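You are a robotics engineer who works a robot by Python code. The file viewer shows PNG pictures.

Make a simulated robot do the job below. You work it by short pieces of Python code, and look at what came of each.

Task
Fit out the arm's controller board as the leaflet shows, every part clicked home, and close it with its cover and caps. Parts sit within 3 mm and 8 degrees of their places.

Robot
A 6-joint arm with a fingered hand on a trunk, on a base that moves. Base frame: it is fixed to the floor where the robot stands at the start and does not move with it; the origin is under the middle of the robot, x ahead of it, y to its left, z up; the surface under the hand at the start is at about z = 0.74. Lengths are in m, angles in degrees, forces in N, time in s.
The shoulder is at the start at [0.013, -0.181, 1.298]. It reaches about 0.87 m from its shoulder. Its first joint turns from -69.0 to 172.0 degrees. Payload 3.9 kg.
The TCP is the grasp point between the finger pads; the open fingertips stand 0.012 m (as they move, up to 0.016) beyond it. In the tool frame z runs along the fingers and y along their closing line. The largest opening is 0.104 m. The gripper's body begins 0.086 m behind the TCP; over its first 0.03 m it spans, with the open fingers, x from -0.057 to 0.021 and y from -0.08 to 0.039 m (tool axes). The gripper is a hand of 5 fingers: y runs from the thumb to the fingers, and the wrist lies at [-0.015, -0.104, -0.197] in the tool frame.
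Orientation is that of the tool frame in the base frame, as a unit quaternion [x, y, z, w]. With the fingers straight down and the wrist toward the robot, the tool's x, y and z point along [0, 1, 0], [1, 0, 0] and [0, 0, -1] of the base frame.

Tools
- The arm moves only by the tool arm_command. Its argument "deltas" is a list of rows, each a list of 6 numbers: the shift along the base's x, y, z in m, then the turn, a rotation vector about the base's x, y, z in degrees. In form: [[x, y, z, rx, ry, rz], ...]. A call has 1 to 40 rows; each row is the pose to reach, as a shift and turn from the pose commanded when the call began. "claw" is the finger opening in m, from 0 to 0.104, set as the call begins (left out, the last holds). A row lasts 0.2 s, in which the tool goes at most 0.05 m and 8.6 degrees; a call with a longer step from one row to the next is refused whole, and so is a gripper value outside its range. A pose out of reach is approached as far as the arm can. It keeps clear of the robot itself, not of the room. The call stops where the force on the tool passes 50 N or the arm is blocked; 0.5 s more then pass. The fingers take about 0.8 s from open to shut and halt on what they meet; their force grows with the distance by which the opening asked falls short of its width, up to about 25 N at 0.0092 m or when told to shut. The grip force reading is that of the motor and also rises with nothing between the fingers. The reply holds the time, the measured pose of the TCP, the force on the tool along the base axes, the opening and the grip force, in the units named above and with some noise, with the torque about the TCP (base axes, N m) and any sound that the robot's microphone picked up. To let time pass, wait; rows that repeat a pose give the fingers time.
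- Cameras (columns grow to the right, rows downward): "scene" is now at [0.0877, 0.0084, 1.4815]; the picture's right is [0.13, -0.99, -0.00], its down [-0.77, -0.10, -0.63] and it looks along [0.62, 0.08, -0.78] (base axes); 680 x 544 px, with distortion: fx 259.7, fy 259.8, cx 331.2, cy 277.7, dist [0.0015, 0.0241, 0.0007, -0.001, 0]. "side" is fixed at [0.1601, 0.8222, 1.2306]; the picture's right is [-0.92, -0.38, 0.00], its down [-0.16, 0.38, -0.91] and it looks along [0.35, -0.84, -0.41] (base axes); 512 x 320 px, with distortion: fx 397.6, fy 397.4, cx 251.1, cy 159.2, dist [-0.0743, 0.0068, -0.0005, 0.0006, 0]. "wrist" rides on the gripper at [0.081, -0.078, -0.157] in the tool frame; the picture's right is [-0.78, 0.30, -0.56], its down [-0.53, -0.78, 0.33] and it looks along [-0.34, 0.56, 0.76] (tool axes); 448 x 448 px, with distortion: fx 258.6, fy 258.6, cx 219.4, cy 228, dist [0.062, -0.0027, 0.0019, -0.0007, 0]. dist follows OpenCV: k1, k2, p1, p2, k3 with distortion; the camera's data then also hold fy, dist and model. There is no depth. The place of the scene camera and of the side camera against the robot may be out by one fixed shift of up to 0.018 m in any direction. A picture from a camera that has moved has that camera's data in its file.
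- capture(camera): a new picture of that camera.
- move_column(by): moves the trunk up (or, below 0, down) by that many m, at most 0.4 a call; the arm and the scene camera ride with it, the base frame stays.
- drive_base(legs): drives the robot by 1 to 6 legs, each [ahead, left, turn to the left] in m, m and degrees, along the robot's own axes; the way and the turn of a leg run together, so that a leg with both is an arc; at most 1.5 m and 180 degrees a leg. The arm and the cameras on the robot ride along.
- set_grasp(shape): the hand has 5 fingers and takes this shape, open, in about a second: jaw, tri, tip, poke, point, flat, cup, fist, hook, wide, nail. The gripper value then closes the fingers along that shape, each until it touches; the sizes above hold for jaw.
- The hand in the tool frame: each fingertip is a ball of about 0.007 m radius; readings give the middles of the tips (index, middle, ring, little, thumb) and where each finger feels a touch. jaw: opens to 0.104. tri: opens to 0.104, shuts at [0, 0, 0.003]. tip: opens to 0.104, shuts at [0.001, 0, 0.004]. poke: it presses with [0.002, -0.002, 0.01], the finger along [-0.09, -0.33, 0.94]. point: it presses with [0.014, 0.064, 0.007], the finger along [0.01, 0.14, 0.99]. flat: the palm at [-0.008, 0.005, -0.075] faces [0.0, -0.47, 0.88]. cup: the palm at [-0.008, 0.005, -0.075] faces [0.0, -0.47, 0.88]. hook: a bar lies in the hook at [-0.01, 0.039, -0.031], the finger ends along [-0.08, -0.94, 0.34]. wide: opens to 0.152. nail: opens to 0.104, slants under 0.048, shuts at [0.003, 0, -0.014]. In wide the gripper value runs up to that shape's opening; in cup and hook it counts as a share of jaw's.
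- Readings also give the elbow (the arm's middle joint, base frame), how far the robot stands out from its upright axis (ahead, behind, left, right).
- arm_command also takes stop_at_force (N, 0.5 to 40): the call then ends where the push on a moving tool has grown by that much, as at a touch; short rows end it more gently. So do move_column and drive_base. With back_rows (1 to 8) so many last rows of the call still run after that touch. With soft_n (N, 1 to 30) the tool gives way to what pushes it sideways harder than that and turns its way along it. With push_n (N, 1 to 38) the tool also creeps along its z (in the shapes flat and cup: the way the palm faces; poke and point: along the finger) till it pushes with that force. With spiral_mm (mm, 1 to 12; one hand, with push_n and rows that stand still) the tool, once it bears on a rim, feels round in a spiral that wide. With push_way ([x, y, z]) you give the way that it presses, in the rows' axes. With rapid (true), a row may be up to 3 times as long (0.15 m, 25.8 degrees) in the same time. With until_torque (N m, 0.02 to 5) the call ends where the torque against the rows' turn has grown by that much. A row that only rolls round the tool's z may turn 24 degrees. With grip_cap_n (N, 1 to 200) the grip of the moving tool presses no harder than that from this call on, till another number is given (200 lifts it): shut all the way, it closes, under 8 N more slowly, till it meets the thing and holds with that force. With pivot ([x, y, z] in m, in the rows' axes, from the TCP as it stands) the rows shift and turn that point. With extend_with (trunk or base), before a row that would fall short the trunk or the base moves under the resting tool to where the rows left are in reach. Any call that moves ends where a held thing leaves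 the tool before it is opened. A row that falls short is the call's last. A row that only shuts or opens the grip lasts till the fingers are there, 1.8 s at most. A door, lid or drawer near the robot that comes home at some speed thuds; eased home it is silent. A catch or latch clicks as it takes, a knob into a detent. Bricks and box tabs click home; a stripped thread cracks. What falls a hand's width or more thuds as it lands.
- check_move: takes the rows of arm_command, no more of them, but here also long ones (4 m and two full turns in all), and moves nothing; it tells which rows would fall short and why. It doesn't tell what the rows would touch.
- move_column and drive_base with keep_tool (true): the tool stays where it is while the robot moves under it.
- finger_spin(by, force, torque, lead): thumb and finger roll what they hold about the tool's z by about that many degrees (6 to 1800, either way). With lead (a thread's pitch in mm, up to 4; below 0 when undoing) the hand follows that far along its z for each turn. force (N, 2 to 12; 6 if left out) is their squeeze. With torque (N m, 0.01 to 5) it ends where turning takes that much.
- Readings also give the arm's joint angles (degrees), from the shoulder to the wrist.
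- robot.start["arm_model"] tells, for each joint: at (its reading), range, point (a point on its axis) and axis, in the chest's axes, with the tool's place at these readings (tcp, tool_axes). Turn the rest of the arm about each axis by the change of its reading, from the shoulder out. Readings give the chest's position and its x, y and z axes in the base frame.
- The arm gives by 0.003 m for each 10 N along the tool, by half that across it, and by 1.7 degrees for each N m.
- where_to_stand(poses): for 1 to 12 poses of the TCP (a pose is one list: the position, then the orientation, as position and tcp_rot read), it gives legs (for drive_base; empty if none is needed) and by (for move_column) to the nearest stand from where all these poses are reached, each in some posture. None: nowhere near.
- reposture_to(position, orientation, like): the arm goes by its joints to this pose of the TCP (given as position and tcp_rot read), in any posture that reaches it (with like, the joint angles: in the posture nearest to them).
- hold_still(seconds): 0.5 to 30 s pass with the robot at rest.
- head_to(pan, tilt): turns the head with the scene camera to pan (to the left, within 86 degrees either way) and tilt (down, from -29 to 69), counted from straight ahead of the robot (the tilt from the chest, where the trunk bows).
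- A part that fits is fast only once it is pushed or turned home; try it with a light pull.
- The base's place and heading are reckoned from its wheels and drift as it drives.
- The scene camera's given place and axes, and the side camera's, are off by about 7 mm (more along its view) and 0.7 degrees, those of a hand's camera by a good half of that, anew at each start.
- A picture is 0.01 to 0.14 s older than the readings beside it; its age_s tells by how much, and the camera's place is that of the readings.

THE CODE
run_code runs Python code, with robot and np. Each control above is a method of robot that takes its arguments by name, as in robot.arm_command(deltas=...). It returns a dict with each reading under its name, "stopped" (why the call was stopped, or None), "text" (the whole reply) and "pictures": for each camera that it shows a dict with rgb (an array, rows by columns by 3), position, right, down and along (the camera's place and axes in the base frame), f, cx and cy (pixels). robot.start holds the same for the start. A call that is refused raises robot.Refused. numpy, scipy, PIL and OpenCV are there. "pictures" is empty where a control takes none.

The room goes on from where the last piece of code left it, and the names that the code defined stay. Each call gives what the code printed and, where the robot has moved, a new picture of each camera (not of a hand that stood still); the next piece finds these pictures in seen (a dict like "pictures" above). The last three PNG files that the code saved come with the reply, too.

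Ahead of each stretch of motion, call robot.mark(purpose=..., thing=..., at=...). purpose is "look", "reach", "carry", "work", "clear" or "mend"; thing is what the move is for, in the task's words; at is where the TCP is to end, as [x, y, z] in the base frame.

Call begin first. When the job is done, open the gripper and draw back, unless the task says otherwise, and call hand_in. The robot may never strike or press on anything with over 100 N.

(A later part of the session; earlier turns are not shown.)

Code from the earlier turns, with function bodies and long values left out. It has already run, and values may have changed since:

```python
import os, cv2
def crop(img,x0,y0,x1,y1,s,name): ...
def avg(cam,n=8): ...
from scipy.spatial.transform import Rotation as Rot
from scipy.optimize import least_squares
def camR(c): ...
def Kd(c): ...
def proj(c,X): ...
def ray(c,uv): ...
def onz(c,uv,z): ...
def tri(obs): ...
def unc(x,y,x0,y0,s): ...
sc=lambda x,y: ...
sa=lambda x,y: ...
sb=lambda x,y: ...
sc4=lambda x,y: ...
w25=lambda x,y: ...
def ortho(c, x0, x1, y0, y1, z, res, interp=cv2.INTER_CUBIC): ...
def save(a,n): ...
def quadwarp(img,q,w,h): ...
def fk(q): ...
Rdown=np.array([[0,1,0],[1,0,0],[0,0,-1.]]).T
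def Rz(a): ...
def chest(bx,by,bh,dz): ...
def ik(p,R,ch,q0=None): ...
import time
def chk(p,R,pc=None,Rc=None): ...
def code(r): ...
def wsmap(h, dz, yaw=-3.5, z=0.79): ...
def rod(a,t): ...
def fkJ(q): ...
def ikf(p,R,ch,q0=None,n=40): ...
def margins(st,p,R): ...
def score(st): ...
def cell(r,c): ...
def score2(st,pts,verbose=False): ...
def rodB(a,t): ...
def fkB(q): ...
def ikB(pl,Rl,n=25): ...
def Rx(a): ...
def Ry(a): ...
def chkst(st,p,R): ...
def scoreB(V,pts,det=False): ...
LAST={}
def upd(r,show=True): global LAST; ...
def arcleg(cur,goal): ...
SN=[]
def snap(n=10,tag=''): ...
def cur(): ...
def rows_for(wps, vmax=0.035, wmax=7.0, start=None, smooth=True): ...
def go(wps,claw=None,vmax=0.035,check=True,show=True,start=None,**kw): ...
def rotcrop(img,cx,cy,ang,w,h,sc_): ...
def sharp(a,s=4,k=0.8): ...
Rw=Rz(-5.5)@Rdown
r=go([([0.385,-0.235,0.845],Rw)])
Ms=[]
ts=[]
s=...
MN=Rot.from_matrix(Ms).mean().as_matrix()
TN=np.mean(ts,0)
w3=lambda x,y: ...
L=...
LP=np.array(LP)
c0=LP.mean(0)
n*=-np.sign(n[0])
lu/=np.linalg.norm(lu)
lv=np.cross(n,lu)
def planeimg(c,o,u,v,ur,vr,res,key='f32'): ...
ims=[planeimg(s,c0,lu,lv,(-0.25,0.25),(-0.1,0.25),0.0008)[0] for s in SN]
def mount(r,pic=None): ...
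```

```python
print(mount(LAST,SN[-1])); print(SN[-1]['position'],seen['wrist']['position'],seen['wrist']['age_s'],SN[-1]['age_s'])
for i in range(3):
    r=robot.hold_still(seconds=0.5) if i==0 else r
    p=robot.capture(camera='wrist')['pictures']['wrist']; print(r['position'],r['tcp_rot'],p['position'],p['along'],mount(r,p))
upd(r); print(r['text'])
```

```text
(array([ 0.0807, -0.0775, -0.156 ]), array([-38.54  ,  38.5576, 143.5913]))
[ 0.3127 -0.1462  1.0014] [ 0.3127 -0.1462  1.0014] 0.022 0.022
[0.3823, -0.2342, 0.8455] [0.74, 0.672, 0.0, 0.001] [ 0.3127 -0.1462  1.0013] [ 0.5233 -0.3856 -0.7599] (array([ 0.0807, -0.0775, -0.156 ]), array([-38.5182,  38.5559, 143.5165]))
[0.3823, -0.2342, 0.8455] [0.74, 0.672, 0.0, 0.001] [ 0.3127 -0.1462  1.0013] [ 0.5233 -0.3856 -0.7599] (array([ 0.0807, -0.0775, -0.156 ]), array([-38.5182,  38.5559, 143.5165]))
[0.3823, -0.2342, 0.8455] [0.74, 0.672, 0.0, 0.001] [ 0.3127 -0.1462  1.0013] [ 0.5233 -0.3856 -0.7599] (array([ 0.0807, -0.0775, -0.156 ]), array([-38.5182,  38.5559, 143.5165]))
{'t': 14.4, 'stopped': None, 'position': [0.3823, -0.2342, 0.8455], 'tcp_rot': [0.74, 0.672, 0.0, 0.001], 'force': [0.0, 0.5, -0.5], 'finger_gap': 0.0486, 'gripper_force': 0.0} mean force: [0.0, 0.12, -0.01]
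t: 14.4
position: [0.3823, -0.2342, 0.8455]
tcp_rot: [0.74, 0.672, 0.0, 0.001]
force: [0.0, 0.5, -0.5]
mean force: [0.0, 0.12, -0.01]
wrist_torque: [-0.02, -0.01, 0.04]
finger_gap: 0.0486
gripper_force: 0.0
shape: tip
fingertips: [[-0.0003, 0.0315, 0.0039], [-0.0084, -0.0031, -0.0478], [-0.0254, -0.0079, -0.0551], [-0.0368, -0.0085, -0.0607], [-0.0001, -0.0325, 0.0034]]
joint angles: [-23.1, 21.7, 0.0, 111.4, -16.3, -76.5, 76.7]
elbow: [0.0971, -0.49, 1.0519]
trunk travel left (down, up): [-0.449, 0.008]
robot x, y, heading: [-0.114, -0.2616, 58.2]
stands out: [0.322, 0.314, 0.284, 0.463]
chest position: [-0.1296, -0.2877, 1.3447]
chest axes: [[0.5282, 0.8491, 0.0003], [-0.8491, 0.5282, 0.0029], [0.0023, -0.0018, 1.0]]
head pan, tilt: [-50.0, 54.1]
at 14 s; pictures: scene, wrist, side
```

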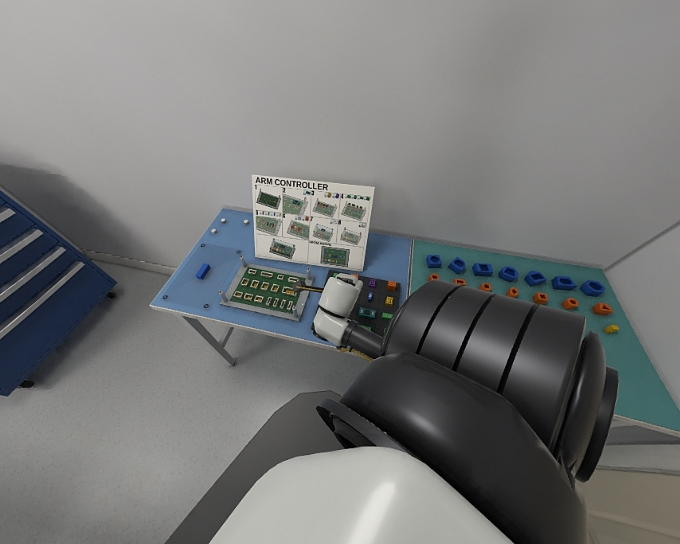

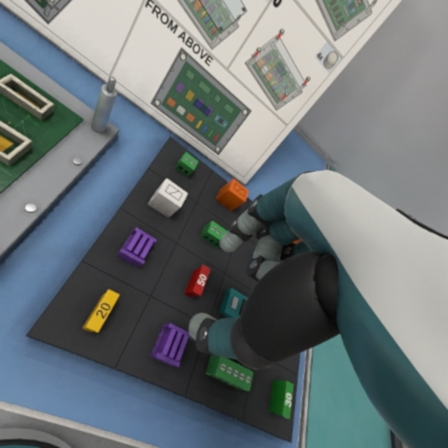

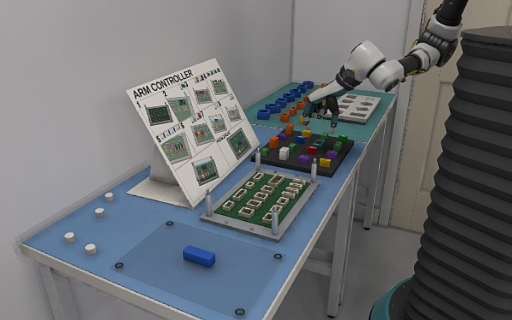

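```python
HM=np.zeros((448,448),np.uint8)
cv2.fillPoly(HM,[np.int32([[448,238],[395,203],[335,166],[295,168],[250,192],[222,200],[214,248],[240,262],[238,308],[186,308],[168,370],[172,398],[235,385],[270,372],[338,345],[392,448],[448,448]])],1)
HM=cv2.dilate(HM,np.ones((5,5),np.uint8))
def gray(a): return a@np.float32([0.3,0.5,0.2])
def subpeak(R):
    _,mx,_,(x,y)=cv2.minMaxLoc(R)
    if x in(0,R.shape[1]-1) or y in(0,R.shape[0]-1): return None
    A=np.array([[i*i,i*j,j*j,i,j,1] for j in(-1,0,1) for i in(-1,0,1)],float); c=np.linalg.lstsq(A,R[y-1:y+2,x-1:x+2].ravel(),rcond=None)[0]
    d=np.linalg.solve([[2*c[0],c[1]],[c[1],2*c[2]]],[-c[3],-c[4]]); 
    return np.array([x,y])+d,mx
def trackplane(cams,o,u,v,ur,vr,res,hw,sr,nf=60,thr=0.88,mind=20):
    G=[];OK=[]
    for c in cams:
        im,X,uv=planeimg(c,o,u,v,ur,vr,res); G.append(gray(im).astype(np.float32))
        hm=cv2.remap(1-HM,uv[...,0],uv[...,1],cv2.INTER_NEAREST)*(im.sum(-1)>0)
        OK.append(cv2.erode(hm.astype(np.uint8),np.ones((2*hw+5,2*hw+5),np.uint8),borderValue=0))
    cnt=np.sum(OK,0); tracks=[]; used=np.zeros_like(OK[0])
    for i,c in enumerate(cams):
        f=cv2.goodFeaturesToTrack(cv2.GaussianBlur(G[i],(0,0),2),nf,0.03,mind,mask=((OK[i]>0)&(cnt>1)&(used==0)).astype(np.uint8),blockSize=hw)
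        if f is None: continue
        for x,y in f.reshape(-1,2).astype(int):
            if min(x,y)<hw+sr or x>=G[i].shape[1]-hw-sr or y>=G[i].shape[0]-hw-sr: continue
            T=G[i][y-hw:y+hw+1,x-hw:x+hw+1]; obs={i:np.array([x,y],float)}
            for j in range(len(cams)):
                if j==i or not OK[j][y,x]: continue
                pk=subpeak(cv2.matchTemplate(G[j][y-hw-sr:y+hw+sr+1,x-hw-sr:x+hw+sr+1],T,cv2.TM_CCOEFF_NORMED))
                if pk is None or pk[1]<thr: continue
                q=np.array([x,y])+pk[0]-sr
                if OK[j][int(q[1]),int(q[0])]: obs[j]=q
            if len(obs)>1:
                cv2.circle(used,(int(x),int(y)),mind,1,-1)
                tracks.append({j:proj(cams[j],o+(ur[0]+q[0]*res)*u+(vr[1]-q[1]*res)*v) for j,q in obs.items()})
    return tracks
def corrected(s,m,src='cam',dp=None):
    # m: mount correction (tool axes: shift m, rotvec rad)
    if src=='cam':
        Rt=camR(s).T@MN.T; pt=s['position']-Rt@TN
    else:
        Rt=Rot.from_quat(s['quat']).as_matrix(); pt=s['tcp']
    if dp is not None: pt=pt+dp[:3]; Rt=Rot.from_rotvec(dp[3:]).as_matrix()@Rt
    Rc=Rt@Rot.from_rotvec(m[3:]).as_matrix()@MN
    c=dict(s); c['position']=pt+Rt@(TN+m[:3]); c['right'],c['down'],c['along']=Rc.T; c['Rt']=Rt; c['pt']=pt
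    return c
def tri_many(cams,tracks):
    n=len(tracks); A=np.zeros((n,3,3)); b=np.zeros((n,3)); per=[]
    for j,c in enumerate(cams):
        ii=[i for i,t in enumerate(tracks) if j in t]
        if not ii: per.append(None); continue
        uv=np.array([tracks[i][j] for i in ii]); d=ray(c,uv); M=np.eye(3)-d[:,:,None]*d[:,None,:]; A[ii]+=M; b[ii]+=M@c['position']; per.append((ii,uv))
    X=np.linalg.solve(A,b[...,None])[...,0]
    return X,np.concatenate([(proj(c,X[p[0]])-p[1]).ravel() for c,p in zip(cams,per) if p is not None])
ex,ey,ez=np.eye(3)
trL=trackplane(SN,c0,lu,lv,(-0.25,0.2),(-0.1,0.2),0.0005,20,24)
trB=trackplane(SN,np.array([0,0,0.765]),-ey,ex,(-0.22,0.11),(0.32,0.56),0.0004,30,25,thr=0.8)
print(len(trL),len(trB))
for src in ('cam','tcp'):
    f=lambda m:np.r_[tri_many([corrected(s,m,src) for s in SN],trL+trB)[1],m[:3]/0.004*0.3,m[3:]/0.007*0.3]
    s_=least_squares(f,np.zeros(6),loss='soft_l1',f_scale=0.3,x_scale=0.001); print(src,s_.x[:3]*1000,np.degrees(s_.x[3:]),np.median(np.abs(s_.fun)),np.median(np.abs(f(np.zeros(6)))))
```

```text
68 65
cam [-4.3251  7.3732 19.6186] [-0.0376 -0.0139  0.9823] 0.07815829887555026 0.6836453832443539
tcp [ -3.9114   2.791  -40.3884] [-0.4264  0.1361  0.402 ] 0.08737130195711984 0.5442095656661934
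at 14 s; pictures: none, as the robot has not moved
```

```python
def zoom(c,x0,y0,x1,y1,s,gain=1.0):
    M=np.float32([[s,0,-x0*s],[0,s,-y0*s]])
    im=cv2.warpAffine(c['f32'] if 'f32' in c else c['rgb'].astype(np.float32),M,(int((x1-x0)*s),int((y1-y0)*s)),flags=cv2.INTER_CUBIC)
    if gain!=1: im=255*(np.clip(im,0,255)/255)**(1/gain)
    return np.ascontiguousarray(np.clip(im,0,255).astype(np.uint8)),(lambda uv:(np.asarray(uv)-[x0,y0])*s)
def poly(im,pts,col,closed=True,th=1): cv2.polylines(im,[np.int32(np.round(np.asarray(pts)*16))],closed,col,th,cv2.LINE_AA,4)
def ballpts(c,X,r):
    d=X-c['position']; d/=np.linalg.norm(d); a=np.cross(d,[0.3,0.2,1]); a/=np.linalg.norm(a); b=np.cross(d,a); t=np.linspace(0,6.283,40)[:,None]
    return proj(c,X+r*(np.cos(t)*a+np.sin(t)*b))
out=[]
for s in (SN[0],SN[3]):
    c=corrected(s,np.zeros(6)); im,T=zoom(c,160,180,300,400,5)
    for t_ in s['tips'][[0,1,4]]: poly(im,T(ballpts(c,c['pt']+c['Rt']@t_,0.007)),(255,0,0))
    out.append(im)
save(np.hstack(out),'a.png')
```

```text
at 14 s; pictures: a.png
```

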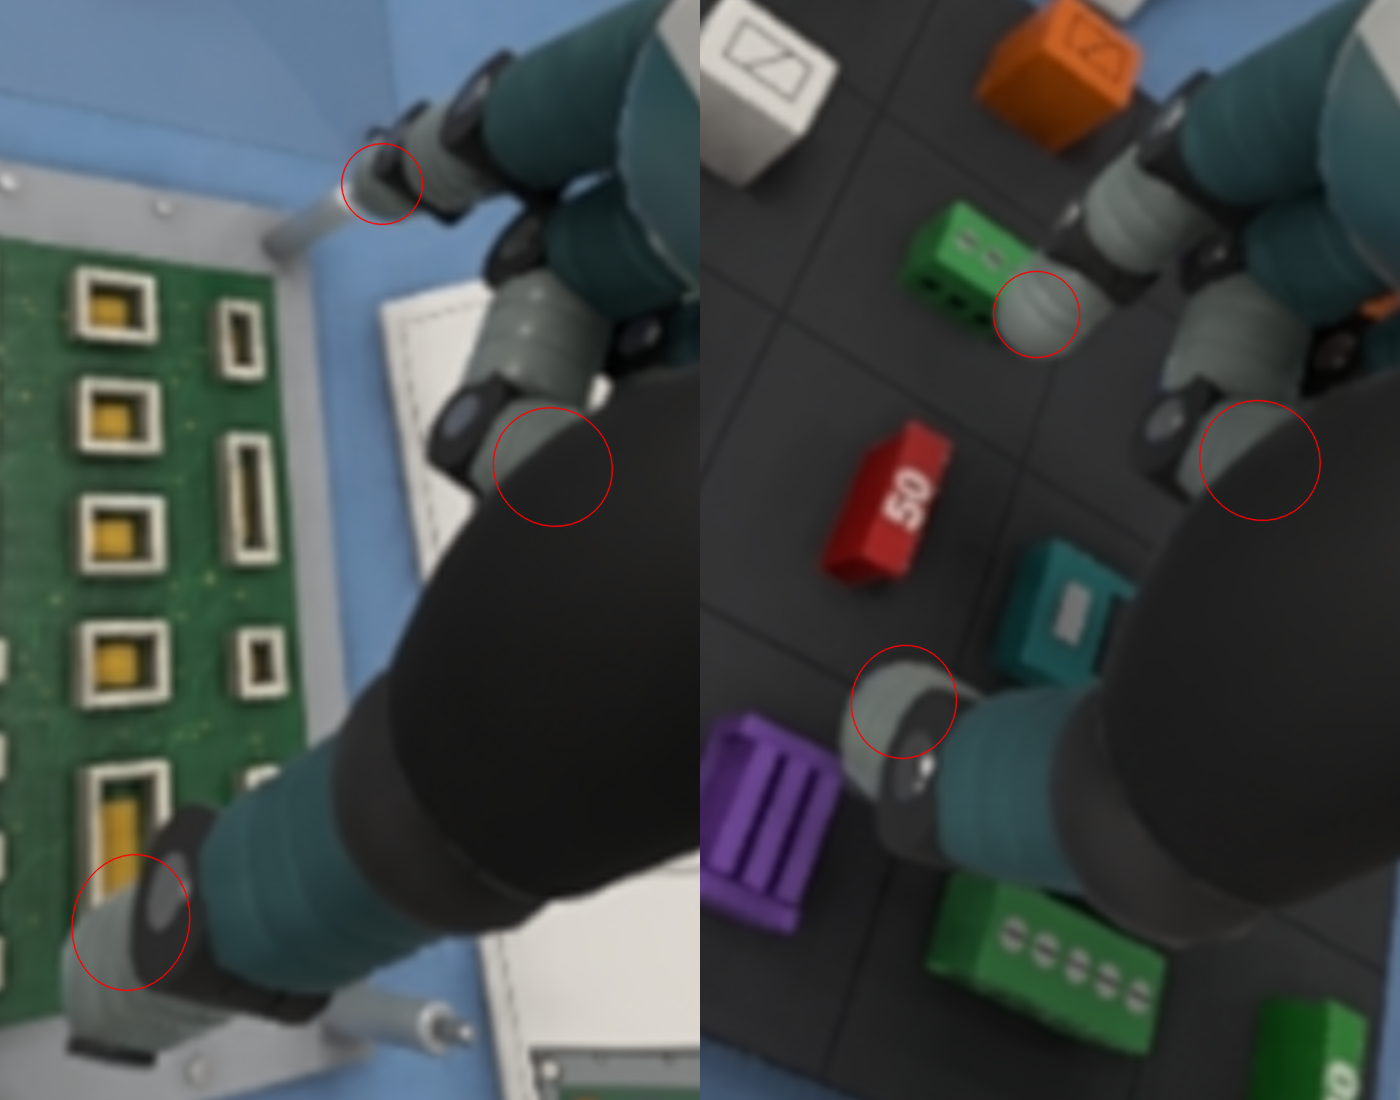

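```python
S3=snap(48,'A3b'); SN.pop(); SN[3]=S3
save(zoom(SN[2],0,130,160,310,7)[0],'a.png')
save(zoom(S3,70,140,250,370,5.5,1.6)[0],'b.png')
save(zoom(S3,0,60,130,230,7,1.3)[0],'c.png')
```

```text
at 14 s; pictures: a.png, b.png, c.png
```

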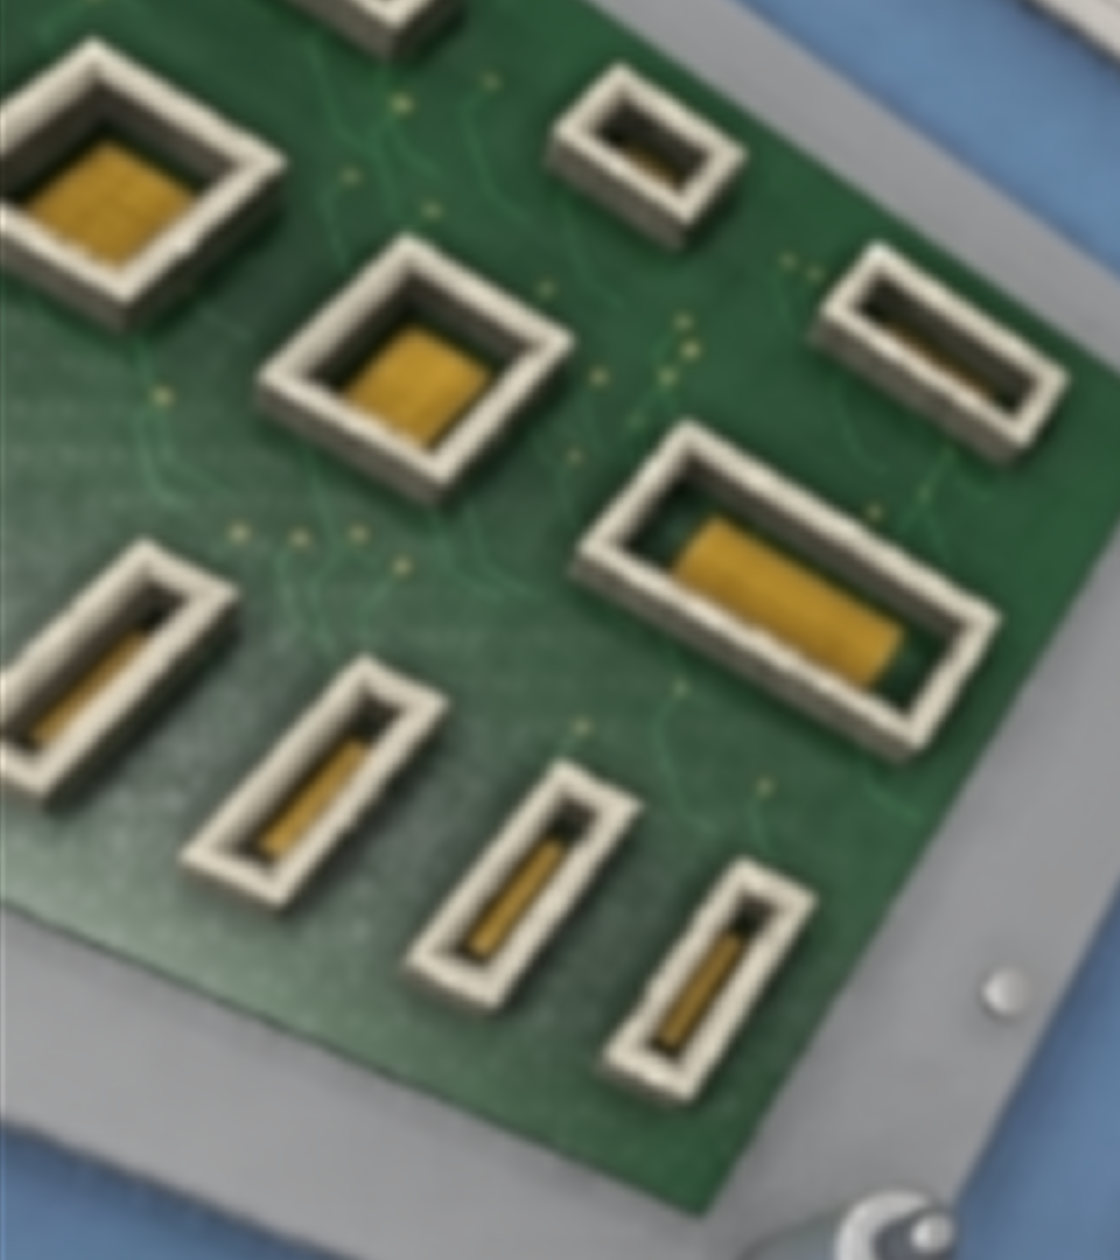

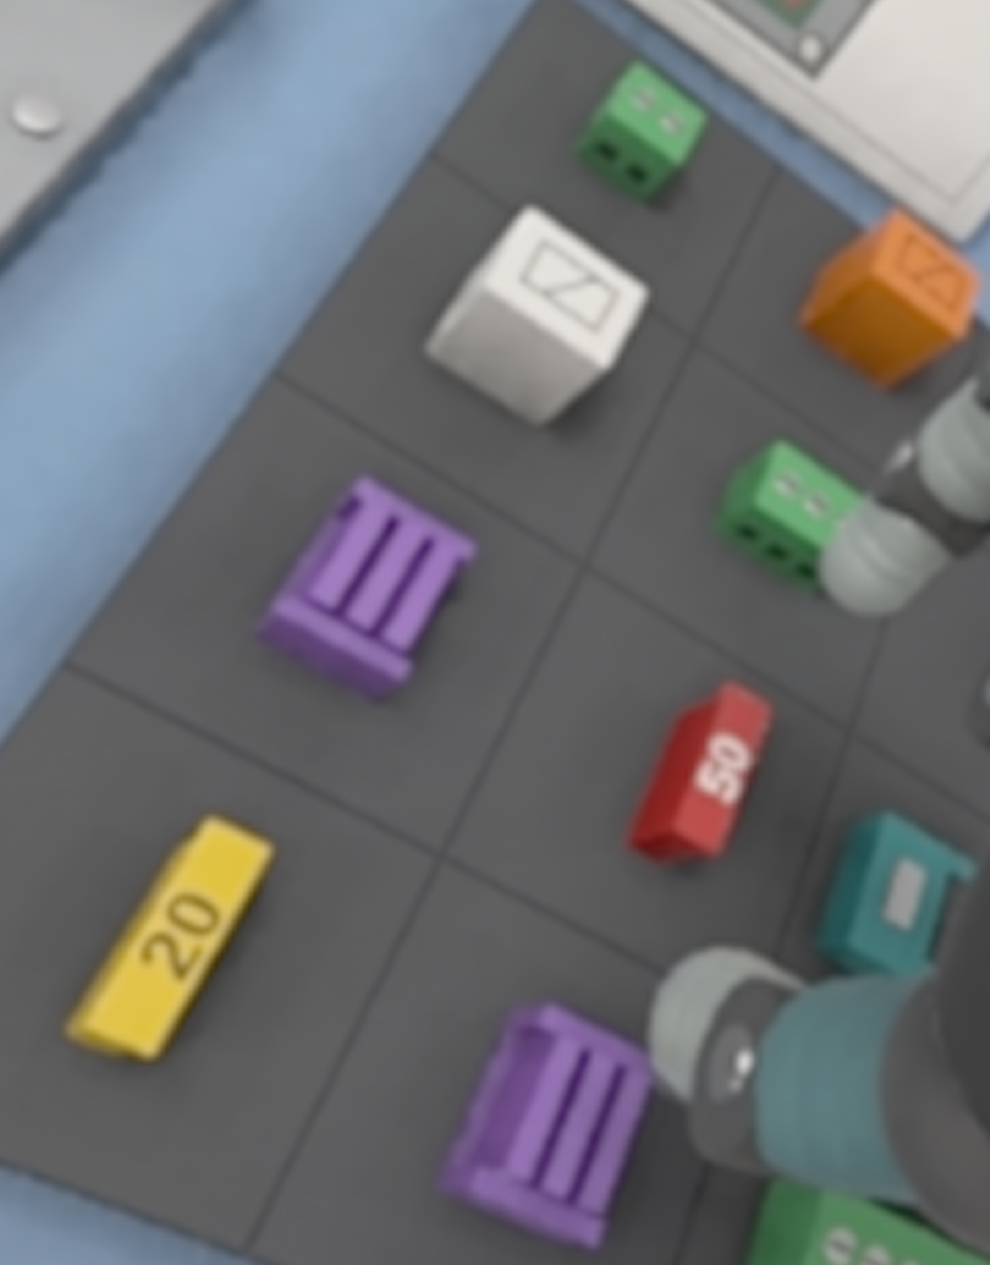

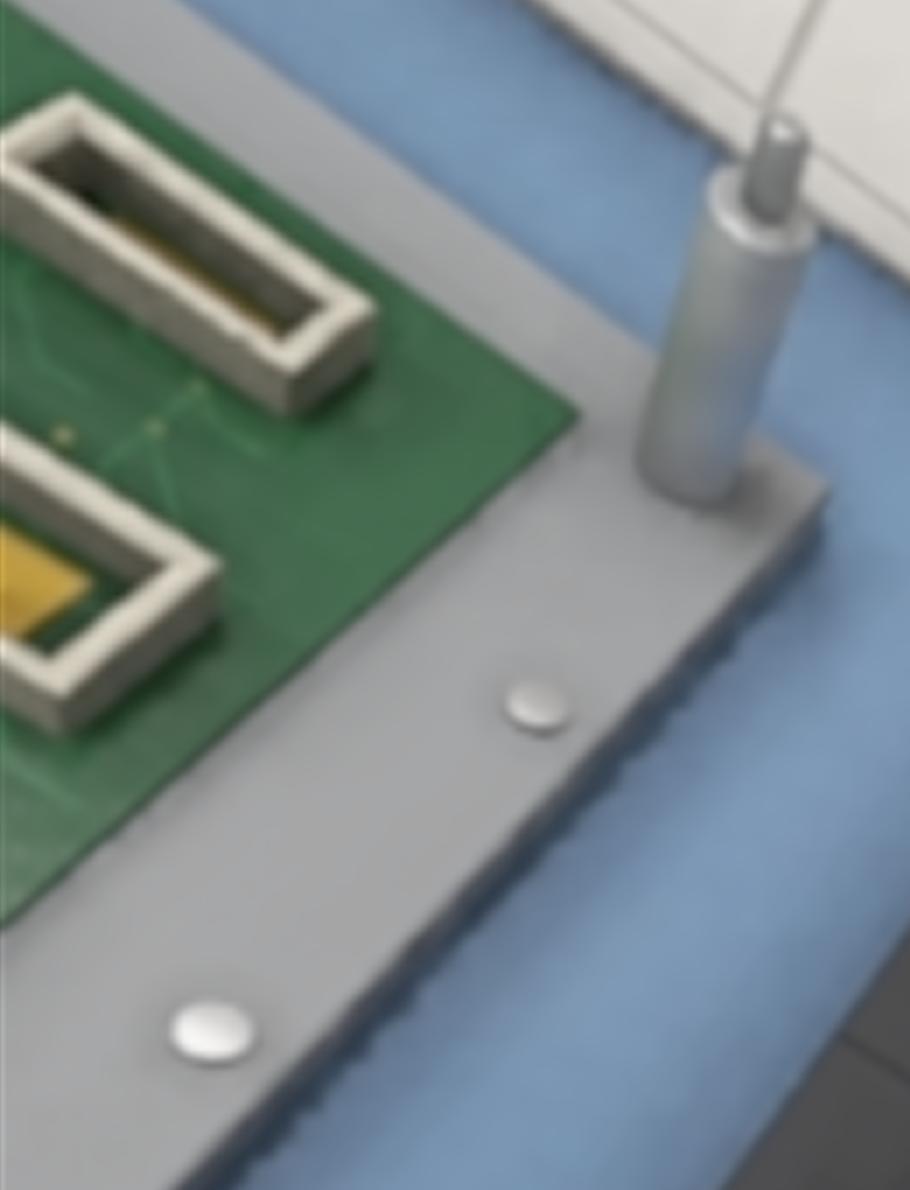

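```python
SS=3
class ROI:
    def __init__(s,c,X,pad=5,sig=0.95,mask=None):
        uv=proj(c,np.asarray(X).reshape(-1,3)); H,W=c['rgb'].shape[:2]
        s.x0,s.y0=np.maximum(np.floor(uv.min(0)-pad).astype(int),0); s.x1,s.y1=np.minimum(np.ceil(uv.max(0)+pad).astype(int)+1,[W,H])
        s.ok=s.x1-s.x0>6 and s.y1-s.y0>6 and np.all((np.asarray(X).reshape(-1,3)-c['position'])@c['along']>0.03)
        if not s.ok: return
        s.gx=np.arange((s.x0-3)*SS,(s.x1+3)*SS,dtype=np.float32)/SS; s.gy=np.arange((s.y0-3)*SS,(s.y1+3)*SS,dtype=np.float32)/SS
        s.setsig(sig)
        im=c['f32'] if 'f32' in c else c['rgb'].astype(np.float32)
        s.im=im[s.y0:s.y1,s.x0:s.x1]; s.w=np.ones(s.im.shape[:2],np.float32) if mask is None else (1-mask[s.y0:s.y1,s.x0:s.x1]).astype(np.float32)
        yy,xx=np.mgrid[s.y0:s.y1,s.x0:s.x1]; s.u=((xx-xx.mean())/20).astype(np.float32); s.v=((yy-yy.mean())/20).astype(np.float32)
    def setsig(s,sig):
        f=lambda a,g:(lambda B:(B/B.sum(1,keepdims=True)).astype(np.float32))(np.exp(-0.5*((a[:,None]-g[None])/sig)**2))
        s.Bx=f(np.arange(s.x0,s.x1),s.gx); s.By=f(np.arange(s.y0,s.y1),s.gy)
    def cov(s,uv):
        uv=np.asarray(uv,np.float32); nx=np.roll(uv,-1,0); ar=np.sum(uv[:,0]*nx[:,1]-uv[:,1]*nx[:,0]); sg=np.sign(ar)
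        D=None
        for a,b in zip(uv,nx):
            e=b-a; l=np.hypot(*e)
            if l<1e-4: continue
            n=np.float32(sg*SS/l)*np.array([-e[1],e[0]],np.float32)
            d=(n[0]*(s.gx-a[0])+0.5)[None]+(n[1]*(s.gy-a[1]))[:,None]
            D=d if D is None else np.minimum(D,d,out=D)
        return np.clip(D,0,1,out=D)
    def layers(s,c,objs,off=(0,0)):
        # objs: list of dict(faces=[poly3d..], clip=poly3d or None), painter's order
        M=[np.ones((len(s.gy),len(s.gx)),np.float32)]
        for o in objs:
            cs=[s.cov(proj(c,f)+off) for f in o['faces']]
            if not cs: continue
            if o.get('clip') is not None:
                k=s.cov(proj(c,o['clip'])+off); cs=[np.minimum(x,k) for x in cs]
            t=sum(cs); tt=np.maximum(t,1); cs=[x/tt for x in cs]; t=1-t/tt
            for m in M: m*=t
            M+=cs
        return s.By@np.array(M)@s.Bx.T
    def band(s,c,objs,rad=3):
        L=s.layers(c,objs); e=(L.max(0)<0.8).astype(np.uint8)
        s.w=s.w*cv2.dilate(e,cv2.getStructuringElement(cv2.MORPH_ELLIPSE,(2*rad-1,2*rad-1)))
    def solve(s,c,objs,off=(0,0),img=False,grad=True):
        L=s.layers(c,objs,off); n=len(L)
        B=np.concatenate([L,L*s.u,L*s.v]) if grad else L
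        A=B.reshape(len(B),-1).T.astype(float); w=s.w.ravel()[:,None]; y=s.im.reshape(-1,3); Aw=A*w
        reg=np.r_[np.full(n,0.01),np.full(len(B)-n,0.6)]; mu=(y*w).sum(0)/max(w.sum(),1)
        col=np.linalg.solve(Aw.T@Aw+np.diag(reg),Aw.T@((y-mu)*w))
        pr=A@col+mu
        if img: return pr.reshape(s.im.shape)
        return ((pr-y)*w)[s.w.ravel()>0].ravel()
def rect(p,R,a,b,z,dx=0,dy=0): return p+np.array([[a/2+dx,b/2+dy,z],[-a/2+dx,b/2+dy,z],[-a/2+dx,-b/2+dy,z],[a/2+dx,-b/2+dy,z]])@R.T
def boxfaces(cp,p,R,a,b,z0,z1,dx=0,dy=0,top=True,inner=False):
    T=rect(p,R,a,b,z1,dx,dy); Bm=rect(p,R,a,b,z0,dx,dy); F=[T] if top else []; cen=(T.mean(0)+Bm.mean(0))/2
    for i in range(4):
        j=(i+1)%4; f=np.array([T[i],T[j],Bm[j],Bm[i]]); n=f.mean(0)-cen
        if (n@(cp-f.mean(0))>0)!=inner: F.append(f)
    return F
def sockobjs(cp,p,R,a,b,w,h):
    op=rect(p,R,a-2*w,b-2*w,0)
    return [dict(faces=boxfaces(cp,p,R,a,b,-h,0)),
            dict(faces=[rect(p,R,a-2*w,b-2*w,-h)]+boxfaces(cp,p,R,a-2*w,b-2*w,-h,0,top=False,inner=True),clip=op),
            dict(faces=[rect(p,R,(a-2*w)*0.65,(b-2*w)*0.65,-h+0.0003)],clip=op)]
def lm(f,x0,step,it=8,tol=0.02):
    x=np.array(x0,float); step=np.array(step,float)*np.ones(len(x)); r=f(x); lam=1e-3
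    for k in range(it):
        J=np.stack([(f(x+np.eye(len(x))[i]*step[i])-r) for i in range(len(x))],1); H=J.T@J; g=J.T@r
        for _ in range(6):
            d=-np.linalg.solve(H+lam*np.diag(np.diag(H))+1e-9*np.eye(len(x)),g); r2=f(x+d*step)
            if r2@r2<r@r: break
            lam=max(lam*8,0.05)
        else: break
        x=x+d*step; r=r2; lam/=8
        if np.abs(d).max()<tol*5: break
    return x,np.sqrt(np.mean(r**2))
# first guess from the top view of picture A1 (0.25 mm per pixel)
g={'t3':(410,142,116,66),'t5':(638,165,176,66),'t2':(852,187,86,66),'t4':(1050,207,150,66),'d1':(362,342,98,124),'d2':(516,357,98,124),'d3':(670,372,98,124),'d4':(824,388,98,124),'mcu':(1042,410,210,114),'r1':(339,560,114,86),'r2':(493,576,114,86),'r3':(648,592,114,86),'f1':(793,606,50,124),'f2':(894,616,50,124),'f3':(994,627,50,124),'f4':(1095,637,50,124)}
SOCK={k:dict(p=np.array([0.55-v[1]*0.00025,0.21-v[0]*0.00025,0.765]),a=v[3]*0.00025,b=v[2]*0.00025) for k,v in g.items()}
BY=-5.7; SW=0.003; SH=0.008
c=corrected(SN[2],np.zeros(6)); k='mcu'; S=SOCK[k]; R=Rz(BY)
roi=ROI(c,[rect(S['p'],R,S['a'],S['b'],z) for z in (0,-SH)],pad=8,mask=HM)
t=time.time()
roi.setsig(2.5); x,e=lm(lambda x:roi.solve(c,sockobjs(c['position'],S['p'],R,S['a'],S['b'],SW,SH),x,grad=False),[0,0],0.3); print(x,e)
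def f(x):
    roi.setsig(x[6]); return roi.solve(c,sockobjs(c['position'],S['p'],R,*x[2:6]),x[:2])
x,e=lm(f,list(x)+[S['a'],S['b'],SW,SH,1.0],[.1,.1,1e-4,1e-4,1e-4,2e-4,.05],15); print(x,e,time.time()-t)
pr=roi.solve(c,sockobjs(c['position'],S['p'],R,*x[2:6]),x[:2],img=True)
save(cv2.resize(np.clip(np.hstack([roi.im,pr,128+3*(roi.im-pr)]),0,255).astype(np.uint8),None,fx=5,fy=5,interpolation=cv2.INTER_CUBIC),'a.png')
```

```text
[-3.2395 -1.0386] 33.903244674017344
[-2.6718 -2.0406  0.0259  0.0526  0.0031  0.0141  0.813 ] 27.09765206882966 2.6023061275482178
at 14 s; pictures: a.png
```

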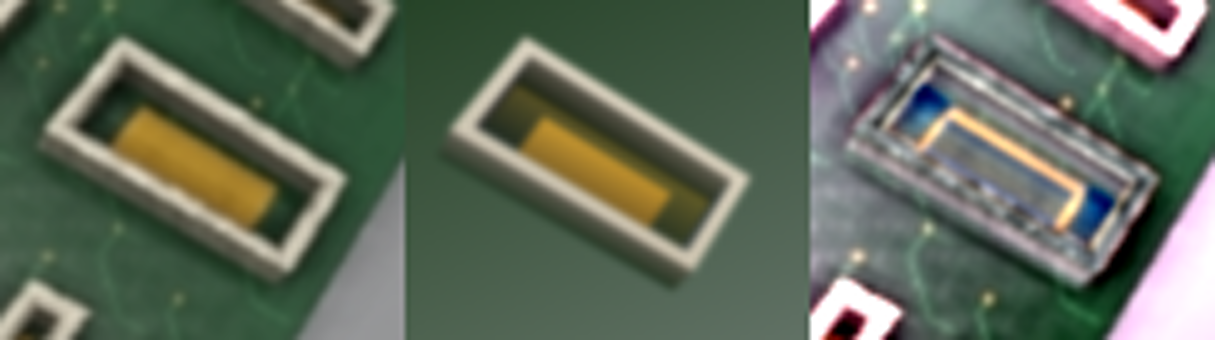

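```python
def sockobjs(cp,p,R,a,b,w,h,pf=0.7):
    op=rect(p,R,a-2*w,b-2*w,0)
    return [dict(faces=boxfaces(cp,p,R,a,b,-h,0)),
            dict(faces=[rect(p,R,a-2*w,b-2*w,-h)]+boxfaces(cp,p,R,a-2*w,b-2*w,-h,0,top=False,inner=True),clip=op),
            dict(faces=[rect(p,R,(a-2*w)*pf,(b-2*w)*pf,-h+0.0003)],clip=op)]
def hullmask(roi,c,X,off=(0,0),grow=3):
    m=np.zeros(roi.w.shape,np.uint8); uv=proj(c,np.asarray(X).reshape(-1,3))+off-[roi.x0,roi.y0]
    cv2.fillConvexPoly(m,cv2.convexHull(np.int32(uv*16)),1,8,4)
    if grow>0: m=cv2.dilate(m,cv2.getStructuringElement(cv2.MORPH_ELLIPSE,(2*grow+1,2*grow+1)))
    return m
def fitsock(c,S,yaw,full=False,mask=HM,coarse=True,off0=(0,0)):
    R=Rz(yaw); X=[rect(S['p'],R,S['a'],S['b'],z) for z in (0,-SH)]
    roi=ROI(c,X,pad=11,mask=mask)
    if not roi.ok: return None
    uvs=proj(c,X[0])
    if ((uvs<0)|(uvs>447)).any(1).sum()>1: return None
    w0=roi.w.copy(); hm=hullmask(roi,c,X,off0,2)
    if (hm*w0).sum()<0.7*hm.sum(): return None
    x=np.array(off0,float); ob=sockobjs(c['position'],S['p'],R,S['a'],S['b'],SW,SH,PF)
    if coarse:
        T=roi.layers(c,ob)[1]; b=roi.im.min(-1); best=-1e9
        for dx in range(-6,7):
            for dy in range(-6,7):
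                v=(np.roll(T,(dy,dx),(0,1))*b).sum()
                if v>best: best=v; x=np.array([dx,dy],float)
    roi.w=w0*hullmask(roi,c,X,x,2); roi.setsig(SIG)
    x,e=lm(lambda x:roi.solve(c,ob,x),x,0.1)
    if full:
        def f(x):
            roi.setsig(x[7]); return roi.solve(c,sockobjs(c['position'],S['p'],R,*x[2:7]),x[:2])
        x,e=lm(f,list(x)+[S['a'],S['b'],SW,SH,PF,SIG],[.1,.1,1e-4,1e-4,1e-4,2e-4,.02,.05],10)
    return x,e
PF=0.7;SIG=0.85
t=time.time(); OBS={}
for j,s in enumerate(SN):
    c=corrected(s,np.zeros(6))
    for k,S in SOCK.items():
        o=fitsock(c,S,BY,full=(j>=1))
        if o is None: continue
        OBS.setdefault(k,{})[j]=proj(c,S['p'])+o[0][:2]
        print(j,k,np.round(o[0][:2],2),np.round(o[0][2:6]*1000,1),np.round(o[0][6:],2),round(o[1],1))
print(time.time()-t)
```

```text
0 t3 [0.24 2.8 ] [] [] 6.9
0 t5 [0.4  2.99] [] [] 7.7
0 d1 [0.84 3.07] [] [] 12.2
0 d2 [1.08 3.12] [] [] 12.4
0 d3 [0.97 3.1 ] [] [] 11.8
0 r1 [0.76 3.52] [] [] 9.1
0 r2 [0.67 3.57] [] [] 10.5
0 r3 [0.84 3.54] [] [] 9.7
0 f1 [0.85 3.69] [] [] 10.0
0 f2 [0.7  3.77] [] [] 11.6
0 f3 [1.04 4.42] [] [] 9.7
0 f4 [1.14 4.91] [] [] 9.0
1 t3 [-0.43  0.14] [16.9 29.   3.8  8.4] [0.28 0.84] 7.5
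1 t5 [-0.43  0.09] [17.1 44.7  4.1  8.2] [0.73 0.8 ] 6.5
1 t2 [-0.43  0.02] [17.3 21.3  4.1  8.2] [0.8  0.75] 7.4
1 t4 [-0.31  0.19] [17.3 37.2  4.3  7.9] [0.71 0.7 ] 6.7
1 d1 [-0.   -0.43] [29.2 24.1  3.6  8.3] [0.61 0.82] 7.6
1 d2 [ 0.04 -0.34] [29.  24.   3.5  8.5] [0.61 0.86] 7.5
1 d3 [-0.06 -0.19] [29.3 24.4  3.8  8.1] [0.61 0.81] 8.2
1 d4 [ 0.03 -0.31] [29.1 24.   3.5  8.3] [0.61 0.79] 7.7
1 mcu [ 0.14 -0.1 ] [25.3 52.2  2.8 10.1] [0.7 1. ] 7.6
1 r1 [-0.03 -0.19] [20.7 27.9  3.3  9.2] [0.64 0.92] 7.4
1 r2 [ 0.04 -0.15] [21.  28.1  3.4  9.5] [0.66 0.91] 8.0
1 r3 [ 0.03 -0.32] [20.9 28.2  3.6  9.1] [0.66 0.83] 7.9
1 f1 [ 0.12 -0.16] [31.2 11.6  3.2  9.3] [0.71 0.74] 7.0
1 f2 [ 0.13 -0.1 ] [31.3 12.1  3.6  9.2] [0.66 0.75] 6.4
1 f3 [0.5  0.12] [31.1 11.9  3.4  8.9] [0.66 0.78] 7.1
1 f4 [0.64 0.1 ] [31.1 11.7  3.2  8.2] [0.62 0.82] 6.4
2 t5 [-4.47 -2.88] [17.2 44.7  3.7  8.5] [0.68 0.79] 8.7
2 t2 [-3.18 -2.1 ] [17.2 21.6  3.7  8.6] [0.64 0.84] 8.4
2 t4 [-2.4  -1.58] [17.3 36.7  3.9  8.1] [0.66 0.79] 7.8
2 d3 [-4.43 -3.06] [29.3 24.2  3.4  9.2] [0.63 0.91] 8.6
2 d4 [-3.54 -2.61] [29.4 24.3  3.5  9.1] [0.64 0.88] 8.5
2 mcu [-2.55 -1.93] [26.2 53.1  3.4 10.3] [0.7  0.84] 7.9
2 f1 [-4.78 -2.39] [31.1 11.6  3.1 12.8] [0.67 1.04] 8.6
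2 f2 [-3.9  -1.83] [31.4 11.8  3.3 11. ] [0.7  1.05] 9.7
2 f3 [-2.95 -1.67] [31.4 11.6  3.3  9.7] [0.67 0.83] 8.4
2 f4 [-2.64 -1.45] [31.4 12.   3.4  8.2] [0.65 0.8 ] 7.5
3 t4 [-7.56 -3.79] [17.1 37.1  3.5  9.5] [0.65 0.82] 8.8
36.35140800476074
at 14 s; pictures: none, as the robot has not moved
```

```python
keys=[k for k in SOCK if len(OBS[k])>1]; trS=[OBS[k] for k in keys]
tipuv=proj(corrected(SN[3],np.zeros(6)),corrected(SN[3],np.zeros(6))['pt']+corrected(SN[3],np.zeros(6))['Rt']@SN[3]['tips'][0])+[0.3,-0.3]
def BA(src,sp,sr):
    def f(x,ret=False):
        m=x[:6]; dp=x[6:].reshape(-1,6); cams=[corrected(s,m,src,dp[j]) for j,s in enumerate(SN[:4])]
        XL,rL=tri_many(cams,trL); XS,rS=tri_many(cams,trS)
        c0=XL.mean(0); n=np.linalg.svd(XL-c0,full_matrices=False)[2][2]; n*=np.sign(n[2])
        tp=proj(cams[3],cams[3]['pt']+cams[3]['Rt']@SN[3]['tips'][0])-tipuv
        if ret: return cams,XL,XS,rL,rS,tp,n
        return np.r_[rL/0.2,rS/0.12,(XL-c0)@n/0.001,(XS[:,2]-XS[:,2].mean())/0.0005,tp/1.0,m[:3]/0.003,m[3:]/0.006,(dp[:,:3]/sp).ravel(),(dp[:,3:]/sr).ravel()]
    s=least_squares(f,np.zeros(30),loss='soft_l1',x_scale=0.001); o=f(s.x,True)
    print(src,sp,'cost',round(s.cost,1),'mount',s.x[:3]*1000,np.degrees(s.x[3:6]),'rms',o[3].std().round(2),o[4].std().round(2),'tip',o[5],'z',o[2][:,2].mean().round(4),o[2][:,2].std().round(4),o[6])
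    print(np.round(s.x[6:].reshape(-1,6)*[1e3,1e3,1e3,57.3,57.3,57.3],2))
    return s.x,o
for src in ('cam','tcp'):
    for sp,sr in ((0.00005,0.0001),(0.0007,0.002)): x,o=BA(src,sp,sr)
```

```text
cam 5e-05 cost 256.3 mount [-3.829   6.7627  8.7161] [-0.12    0.0139  0.7348] rms 0.57 0.1 tip [-1.1888  0.09  ] z 0.7615 0.0015 [-0.8581  0.0564  0.5104]
[[ 0.01  0.03  0.01  0.   -0.    0.01]
 [-0.07 -0.32  0.   -0.   -0.   -0.  ]
 [ 0.13  0.07 -0.9   0.    0.01 -0.  ]
 [-0.01 -0.02  0.06 -0.   -0.   -0.  ]]
cam 0.0007 cost 205.5 mount [-2.9896  4.7462  7.1622] [-0.151   0.0257  0.2548] rms 0.58 0.08 tip [-0.2044  0.4875] z 0.7658 0.0013 [-0.8596  0.0403  0.5094]
[[-0.04  0.83 -0.28  0.01 -0.01  0.06]
 [-0.42 -0.48 -0.14 -0.07 -0.08 -0.02]
 [ 0.2  -0.18  0.05  0.02  0.16 -0.04]
 [ 0.22  0.04  0.4   0.08 -0.06 -0.02]]
tcp 5e-05 cost 275.5 mount [-2.8522  3.8695  7.2536] [-0.3501  0.0096  0.6146] rms 0.59 0.1 tip [-0.6906 -0.6442] z 0.7655 0.0016 [-0.8639  0.0518  0.501 ]
[[-0.02  0.01  0.03  0.    0.   -0.01]
 [ 0.08 -0.06 -1.23 -0.    0.    0.  ]
 [-0.35  0.05  0.86  0.   -0.    0.01]
 [ 0.03 -0.01 -0.03  0.    0.   -0.  ]]
tcp 0.0007 cost 207.0 mount [-2.9291  3.6737  6.1043] [-0.1922  0.0961  0.2141] rms 0.58 0.08 tip [-0.3372  0.147 ] z 0.7684 0.0013 [-0.8609  0.0368  0.5075]
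[[ 0.1   0.47 -0.14  0.01 -0.01 -0.08]
 [-0.16 -0.18 -1.1  -0.1  -0.03 -0.03]
 [-0.66 -0.25  1.64  0.04  0.03  0.06]
 [ 0.83  0.02  0.09  0.08 -0.03  0.02]]
at 14 s; pictures: none, as the robot has not moved
```

```python
x,o=BA('cam',0.0007,0.002); cams=o[0]
print(np.c_[o[2],[len(t) for t in trS]],keys)
XL=o[1]; w=np.ones(len(XL),bool)
for _ in range(4):
    c0=XL[w].mean(0); n=np.linalg.svd(XL[w]-c0,full_matrices=False)[2][2]; d=(XL-c0)@n; w=np.abs(d)<max(2.5*d[w].std(),0.001)
n*=-np.sign(n[0]); lu=np.cross([0,0,1],n); lu/=np.linalg.norm(lu); lv=np.cross(n,lu); print(c0,n,w.sum(),d[w].std())
trL=trackplane(cams,c0,lu,lv,(-0.24,0.28),(-0.14,0.2),0.0004,22,7,nf=80,thr=0.93,mind=28)
X_,r_=tri_many(cams,trL); print(len(trL),r_.std(),np.round((X_-c0)@n*1000,1))
trL=[t for t,X in zip(trL,X_) if abs((X-c0)@n)<0.004]
from collections import Counter; print(Counter(tuple(sorted(t)) for t in trL))
for src in ('cam','tcp'):
    for sp,sr in ((0.00005,0.0001),(0.0007,0.002)): x,o=BA(src,sp,sr)
```

```text
cam 0.0007 cost 205.5 mount [-2.9896  4.7462  7.1622] [-0.151   0.0257  0.2548] rms 0.58 0.08 tip [-0.2044  0.4875] z 0.7658 0.0013 [-0.8596  0.0403  0.5094]
[[-0.04  0.83 -0.28  0.01 -0.01  0.06]
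 [-0.42 -0.48 -0.14 -0.07 -0.08 -0.02]
 [ 0.2  -0.18  0.05  0.02  0.16 -0.04]
 [ 0.22  0.04  0.4   0.08 -0.06 -0.02]]
[[ 0.5116  0.1018  0.7702  2.    ]
 [ 0.509   0.0474  0.7658  3.    ]
 [ 0.5043 -0.0048  0.7644  2.    ]
 [ 0.499  -0.0535  0.7646  3.    ]
 [ 0.467   0.115   0.7657  2.    ]
 [ 0.4637  0.0775  0.7651  2.    ]
 [ 0.4594  0.0399  0.7654  3.    ]
 [ 0.4554  0.0022  0.7653  2.    ]
 [ 0.4496 -0.0513  0.7653  2.    ]
 [ 0.4135  0.1204  0.7657  2.    ]
 [ 0.4096  0.0831  0.7651  2.    ]
 [ 0.4054  0.0453  0.766   2.    ]
 [ 0.4017  0.0099  0.7661  3.    ]
 [ 0.3994 -0.0148  0.7651  3.    ]
 [ 0.3965 -0.0396  0.766   3.    ]
 [ 0.3939 -0.0643  0.7664  3.    ]] ['t3', 't5', 't2', 't4', 'd1', 'd2', 'd3', 'd4', 'mcu', 'r1', 'r2', 'r3', 'f1', 'f2', 'f3', 'f4']
[ 0.6354 -0.1474  0.8388] [-0.8636  0.0427  0.5024] 65 0.00029011729534185904
69 0.0701396066794113 [ 0.5  0.5  0.3  0.4  0.4  0.1 -0.2 -0.4 -0.1  0.5  0.3  0.6 -0.1  0.3  0.3 -0.1  0.4  0.1  0.1  0.5  0.3  0.4  0.4  0.5  0.5  0.5  0.6 -0.1 -0.   0.3  0.2
  0.2  0.4 -0.2  0.  -0.3 -0.  -0.1 -0.2  0.  -0.1 -0.5 -0.2 -0.2  0.   0.2  0.4  0.2  0.2  0.2  0.5  0.1  0.5  0.2  0.   0.2  0.2  0.5  0.2  0.4 -0.1  0.3
  0.3 -0.6  0.   0.7  0.3  0.3  0.5]
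Counter({(1, 2): 24, (0, 2, 3): 21, (2, 3): 17, (0, 2): 7})
cam 5e-05 cost 97.6 mount [-3.7921  6.5934  8.6748] [-0.1351  0.01    0.6636] rms 0.08 0.09 tip [-1.0782  0.1844] z 0.7617 0.0015 [-0.8631  0.0556  0.5019]
[[ 0.01  0.03  0.    0.    0.    0.01]
 [-0.08 -0.32  0.01 -0.   -0.   -0.01]
 [ 0.22  0.1  -0.89  0.    0.01 -0.  ]
 [-0.02 -0.02  0.05 -0.   -0.   -0.  ]]
cam 0.0007 cost 46.0 mount [-2.8919  4.9676  7.4364] [-0.1596 -0.011   0.2827] rms 0.06 0.08 tip [-0.172   0.5905] z 0.7647 0.0013 [-0.8646  0.0429  0.5007]
[[-0.08  0.78 -0.12  0.   -0.01  0.07]
 [-0.42 -0.35 -0.19 -0.05 -0.12 -0.01]
 [ 0.29 -0.14 -0.1   0.03  0.12 -0.03]
 [ 0.18 -0.07  0.49  0.05 -0.03 -0.05]]
tcp 5e-05 cost 115.3 mount [-2.823   3.9007  7.2974] [-0.3445  0.0015  0.5886] rms 0.08 0.1 tip [-0.6218 -0.5707] z 0.7654 0.0015 [-0.8671  0.0552  0.4951]
[[-0.02  0.01  0.03  0.    0.   -0.01]
 [ 0.08 -0.05 -1.21 -0.    0.    0.  ]
 [-0.34  0.04  0.95  0.   -0.    0.  ]
 [ 0.03 -0.01 -0.03  0.    0.   -0.  ]]
tcp 0.0007 cost 47.0 mount [-2.8483  3.8672  6.3861] [-0.2061  0.066   0.2477] rms 0.06 0.08 tip [-0.3038  0.2167] z 0.7672 0.0013 [-0.8656  0.0398  0.4992]
[[ 0.07  0.42 -0.05  0.   -0.01 -0.07]
 [-0.15 -0.05 -1.25 -0.08 -0.05 -0.02]
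 [-0.57 -0.21  1.38  0.05 -0.    0.06]
 [ 0.77 -0.11  0.04  0.05  0.01 -0.  ]]
at 14 s; pictures: none, as the robot has not moved
```

```python
xba,o=BA('cam',0.0005,0.0015); MC=xba[:6].copy(); CAM=o[0]
for k,X in zip(keys,o[2]): SOCK[k]['p']=X.copy()
def orth(c,x0,x1,y0,y1,z,res,gain=1.5):
    im=planeimg(c,np.array([0,0,z]),-ey,ex,(-y1,-y0),(x0,x1),res)[0]
    return (255*(np.clip(im,0,255)/255)**(1/gain)).astype(np.uint8)
save(orth(CAM[3],0.29,0.59,-0.46,-0.14,0.75,0.0003),'a.png')
save(orth(CAM[2],0.29,0.59,-0.46,-0.14,0.75,0.0003),'b.png')
save(orth(CAM[1],0.29,0.59,-0.46,-0.14,0.75,0.0003),'c.png')
```

```text
cam 0.0005 cost 47.6 mount [-3.1163  5.479   8.0401] [-0.1622 -0.0012  0.3555] rms 0.06 0.08 tip [-0.188   0.5826] z 0.7638 0.0013 [-0.8645  0.0443  0.5007]
[[-0.01  0.41 -0.    0.01 -0.    0.07]
 [-0.41 -0.31 -0.14 -0.05 -0.1  -0.01]
 [ 0.29 -0.01 -0.16  0.03  0.13 -0.02]
 [ 0.07 -0.05  0.36  0.04 -0.03 -0.04]]
at 14 s; pictures: a.png, b.png, c.png
```

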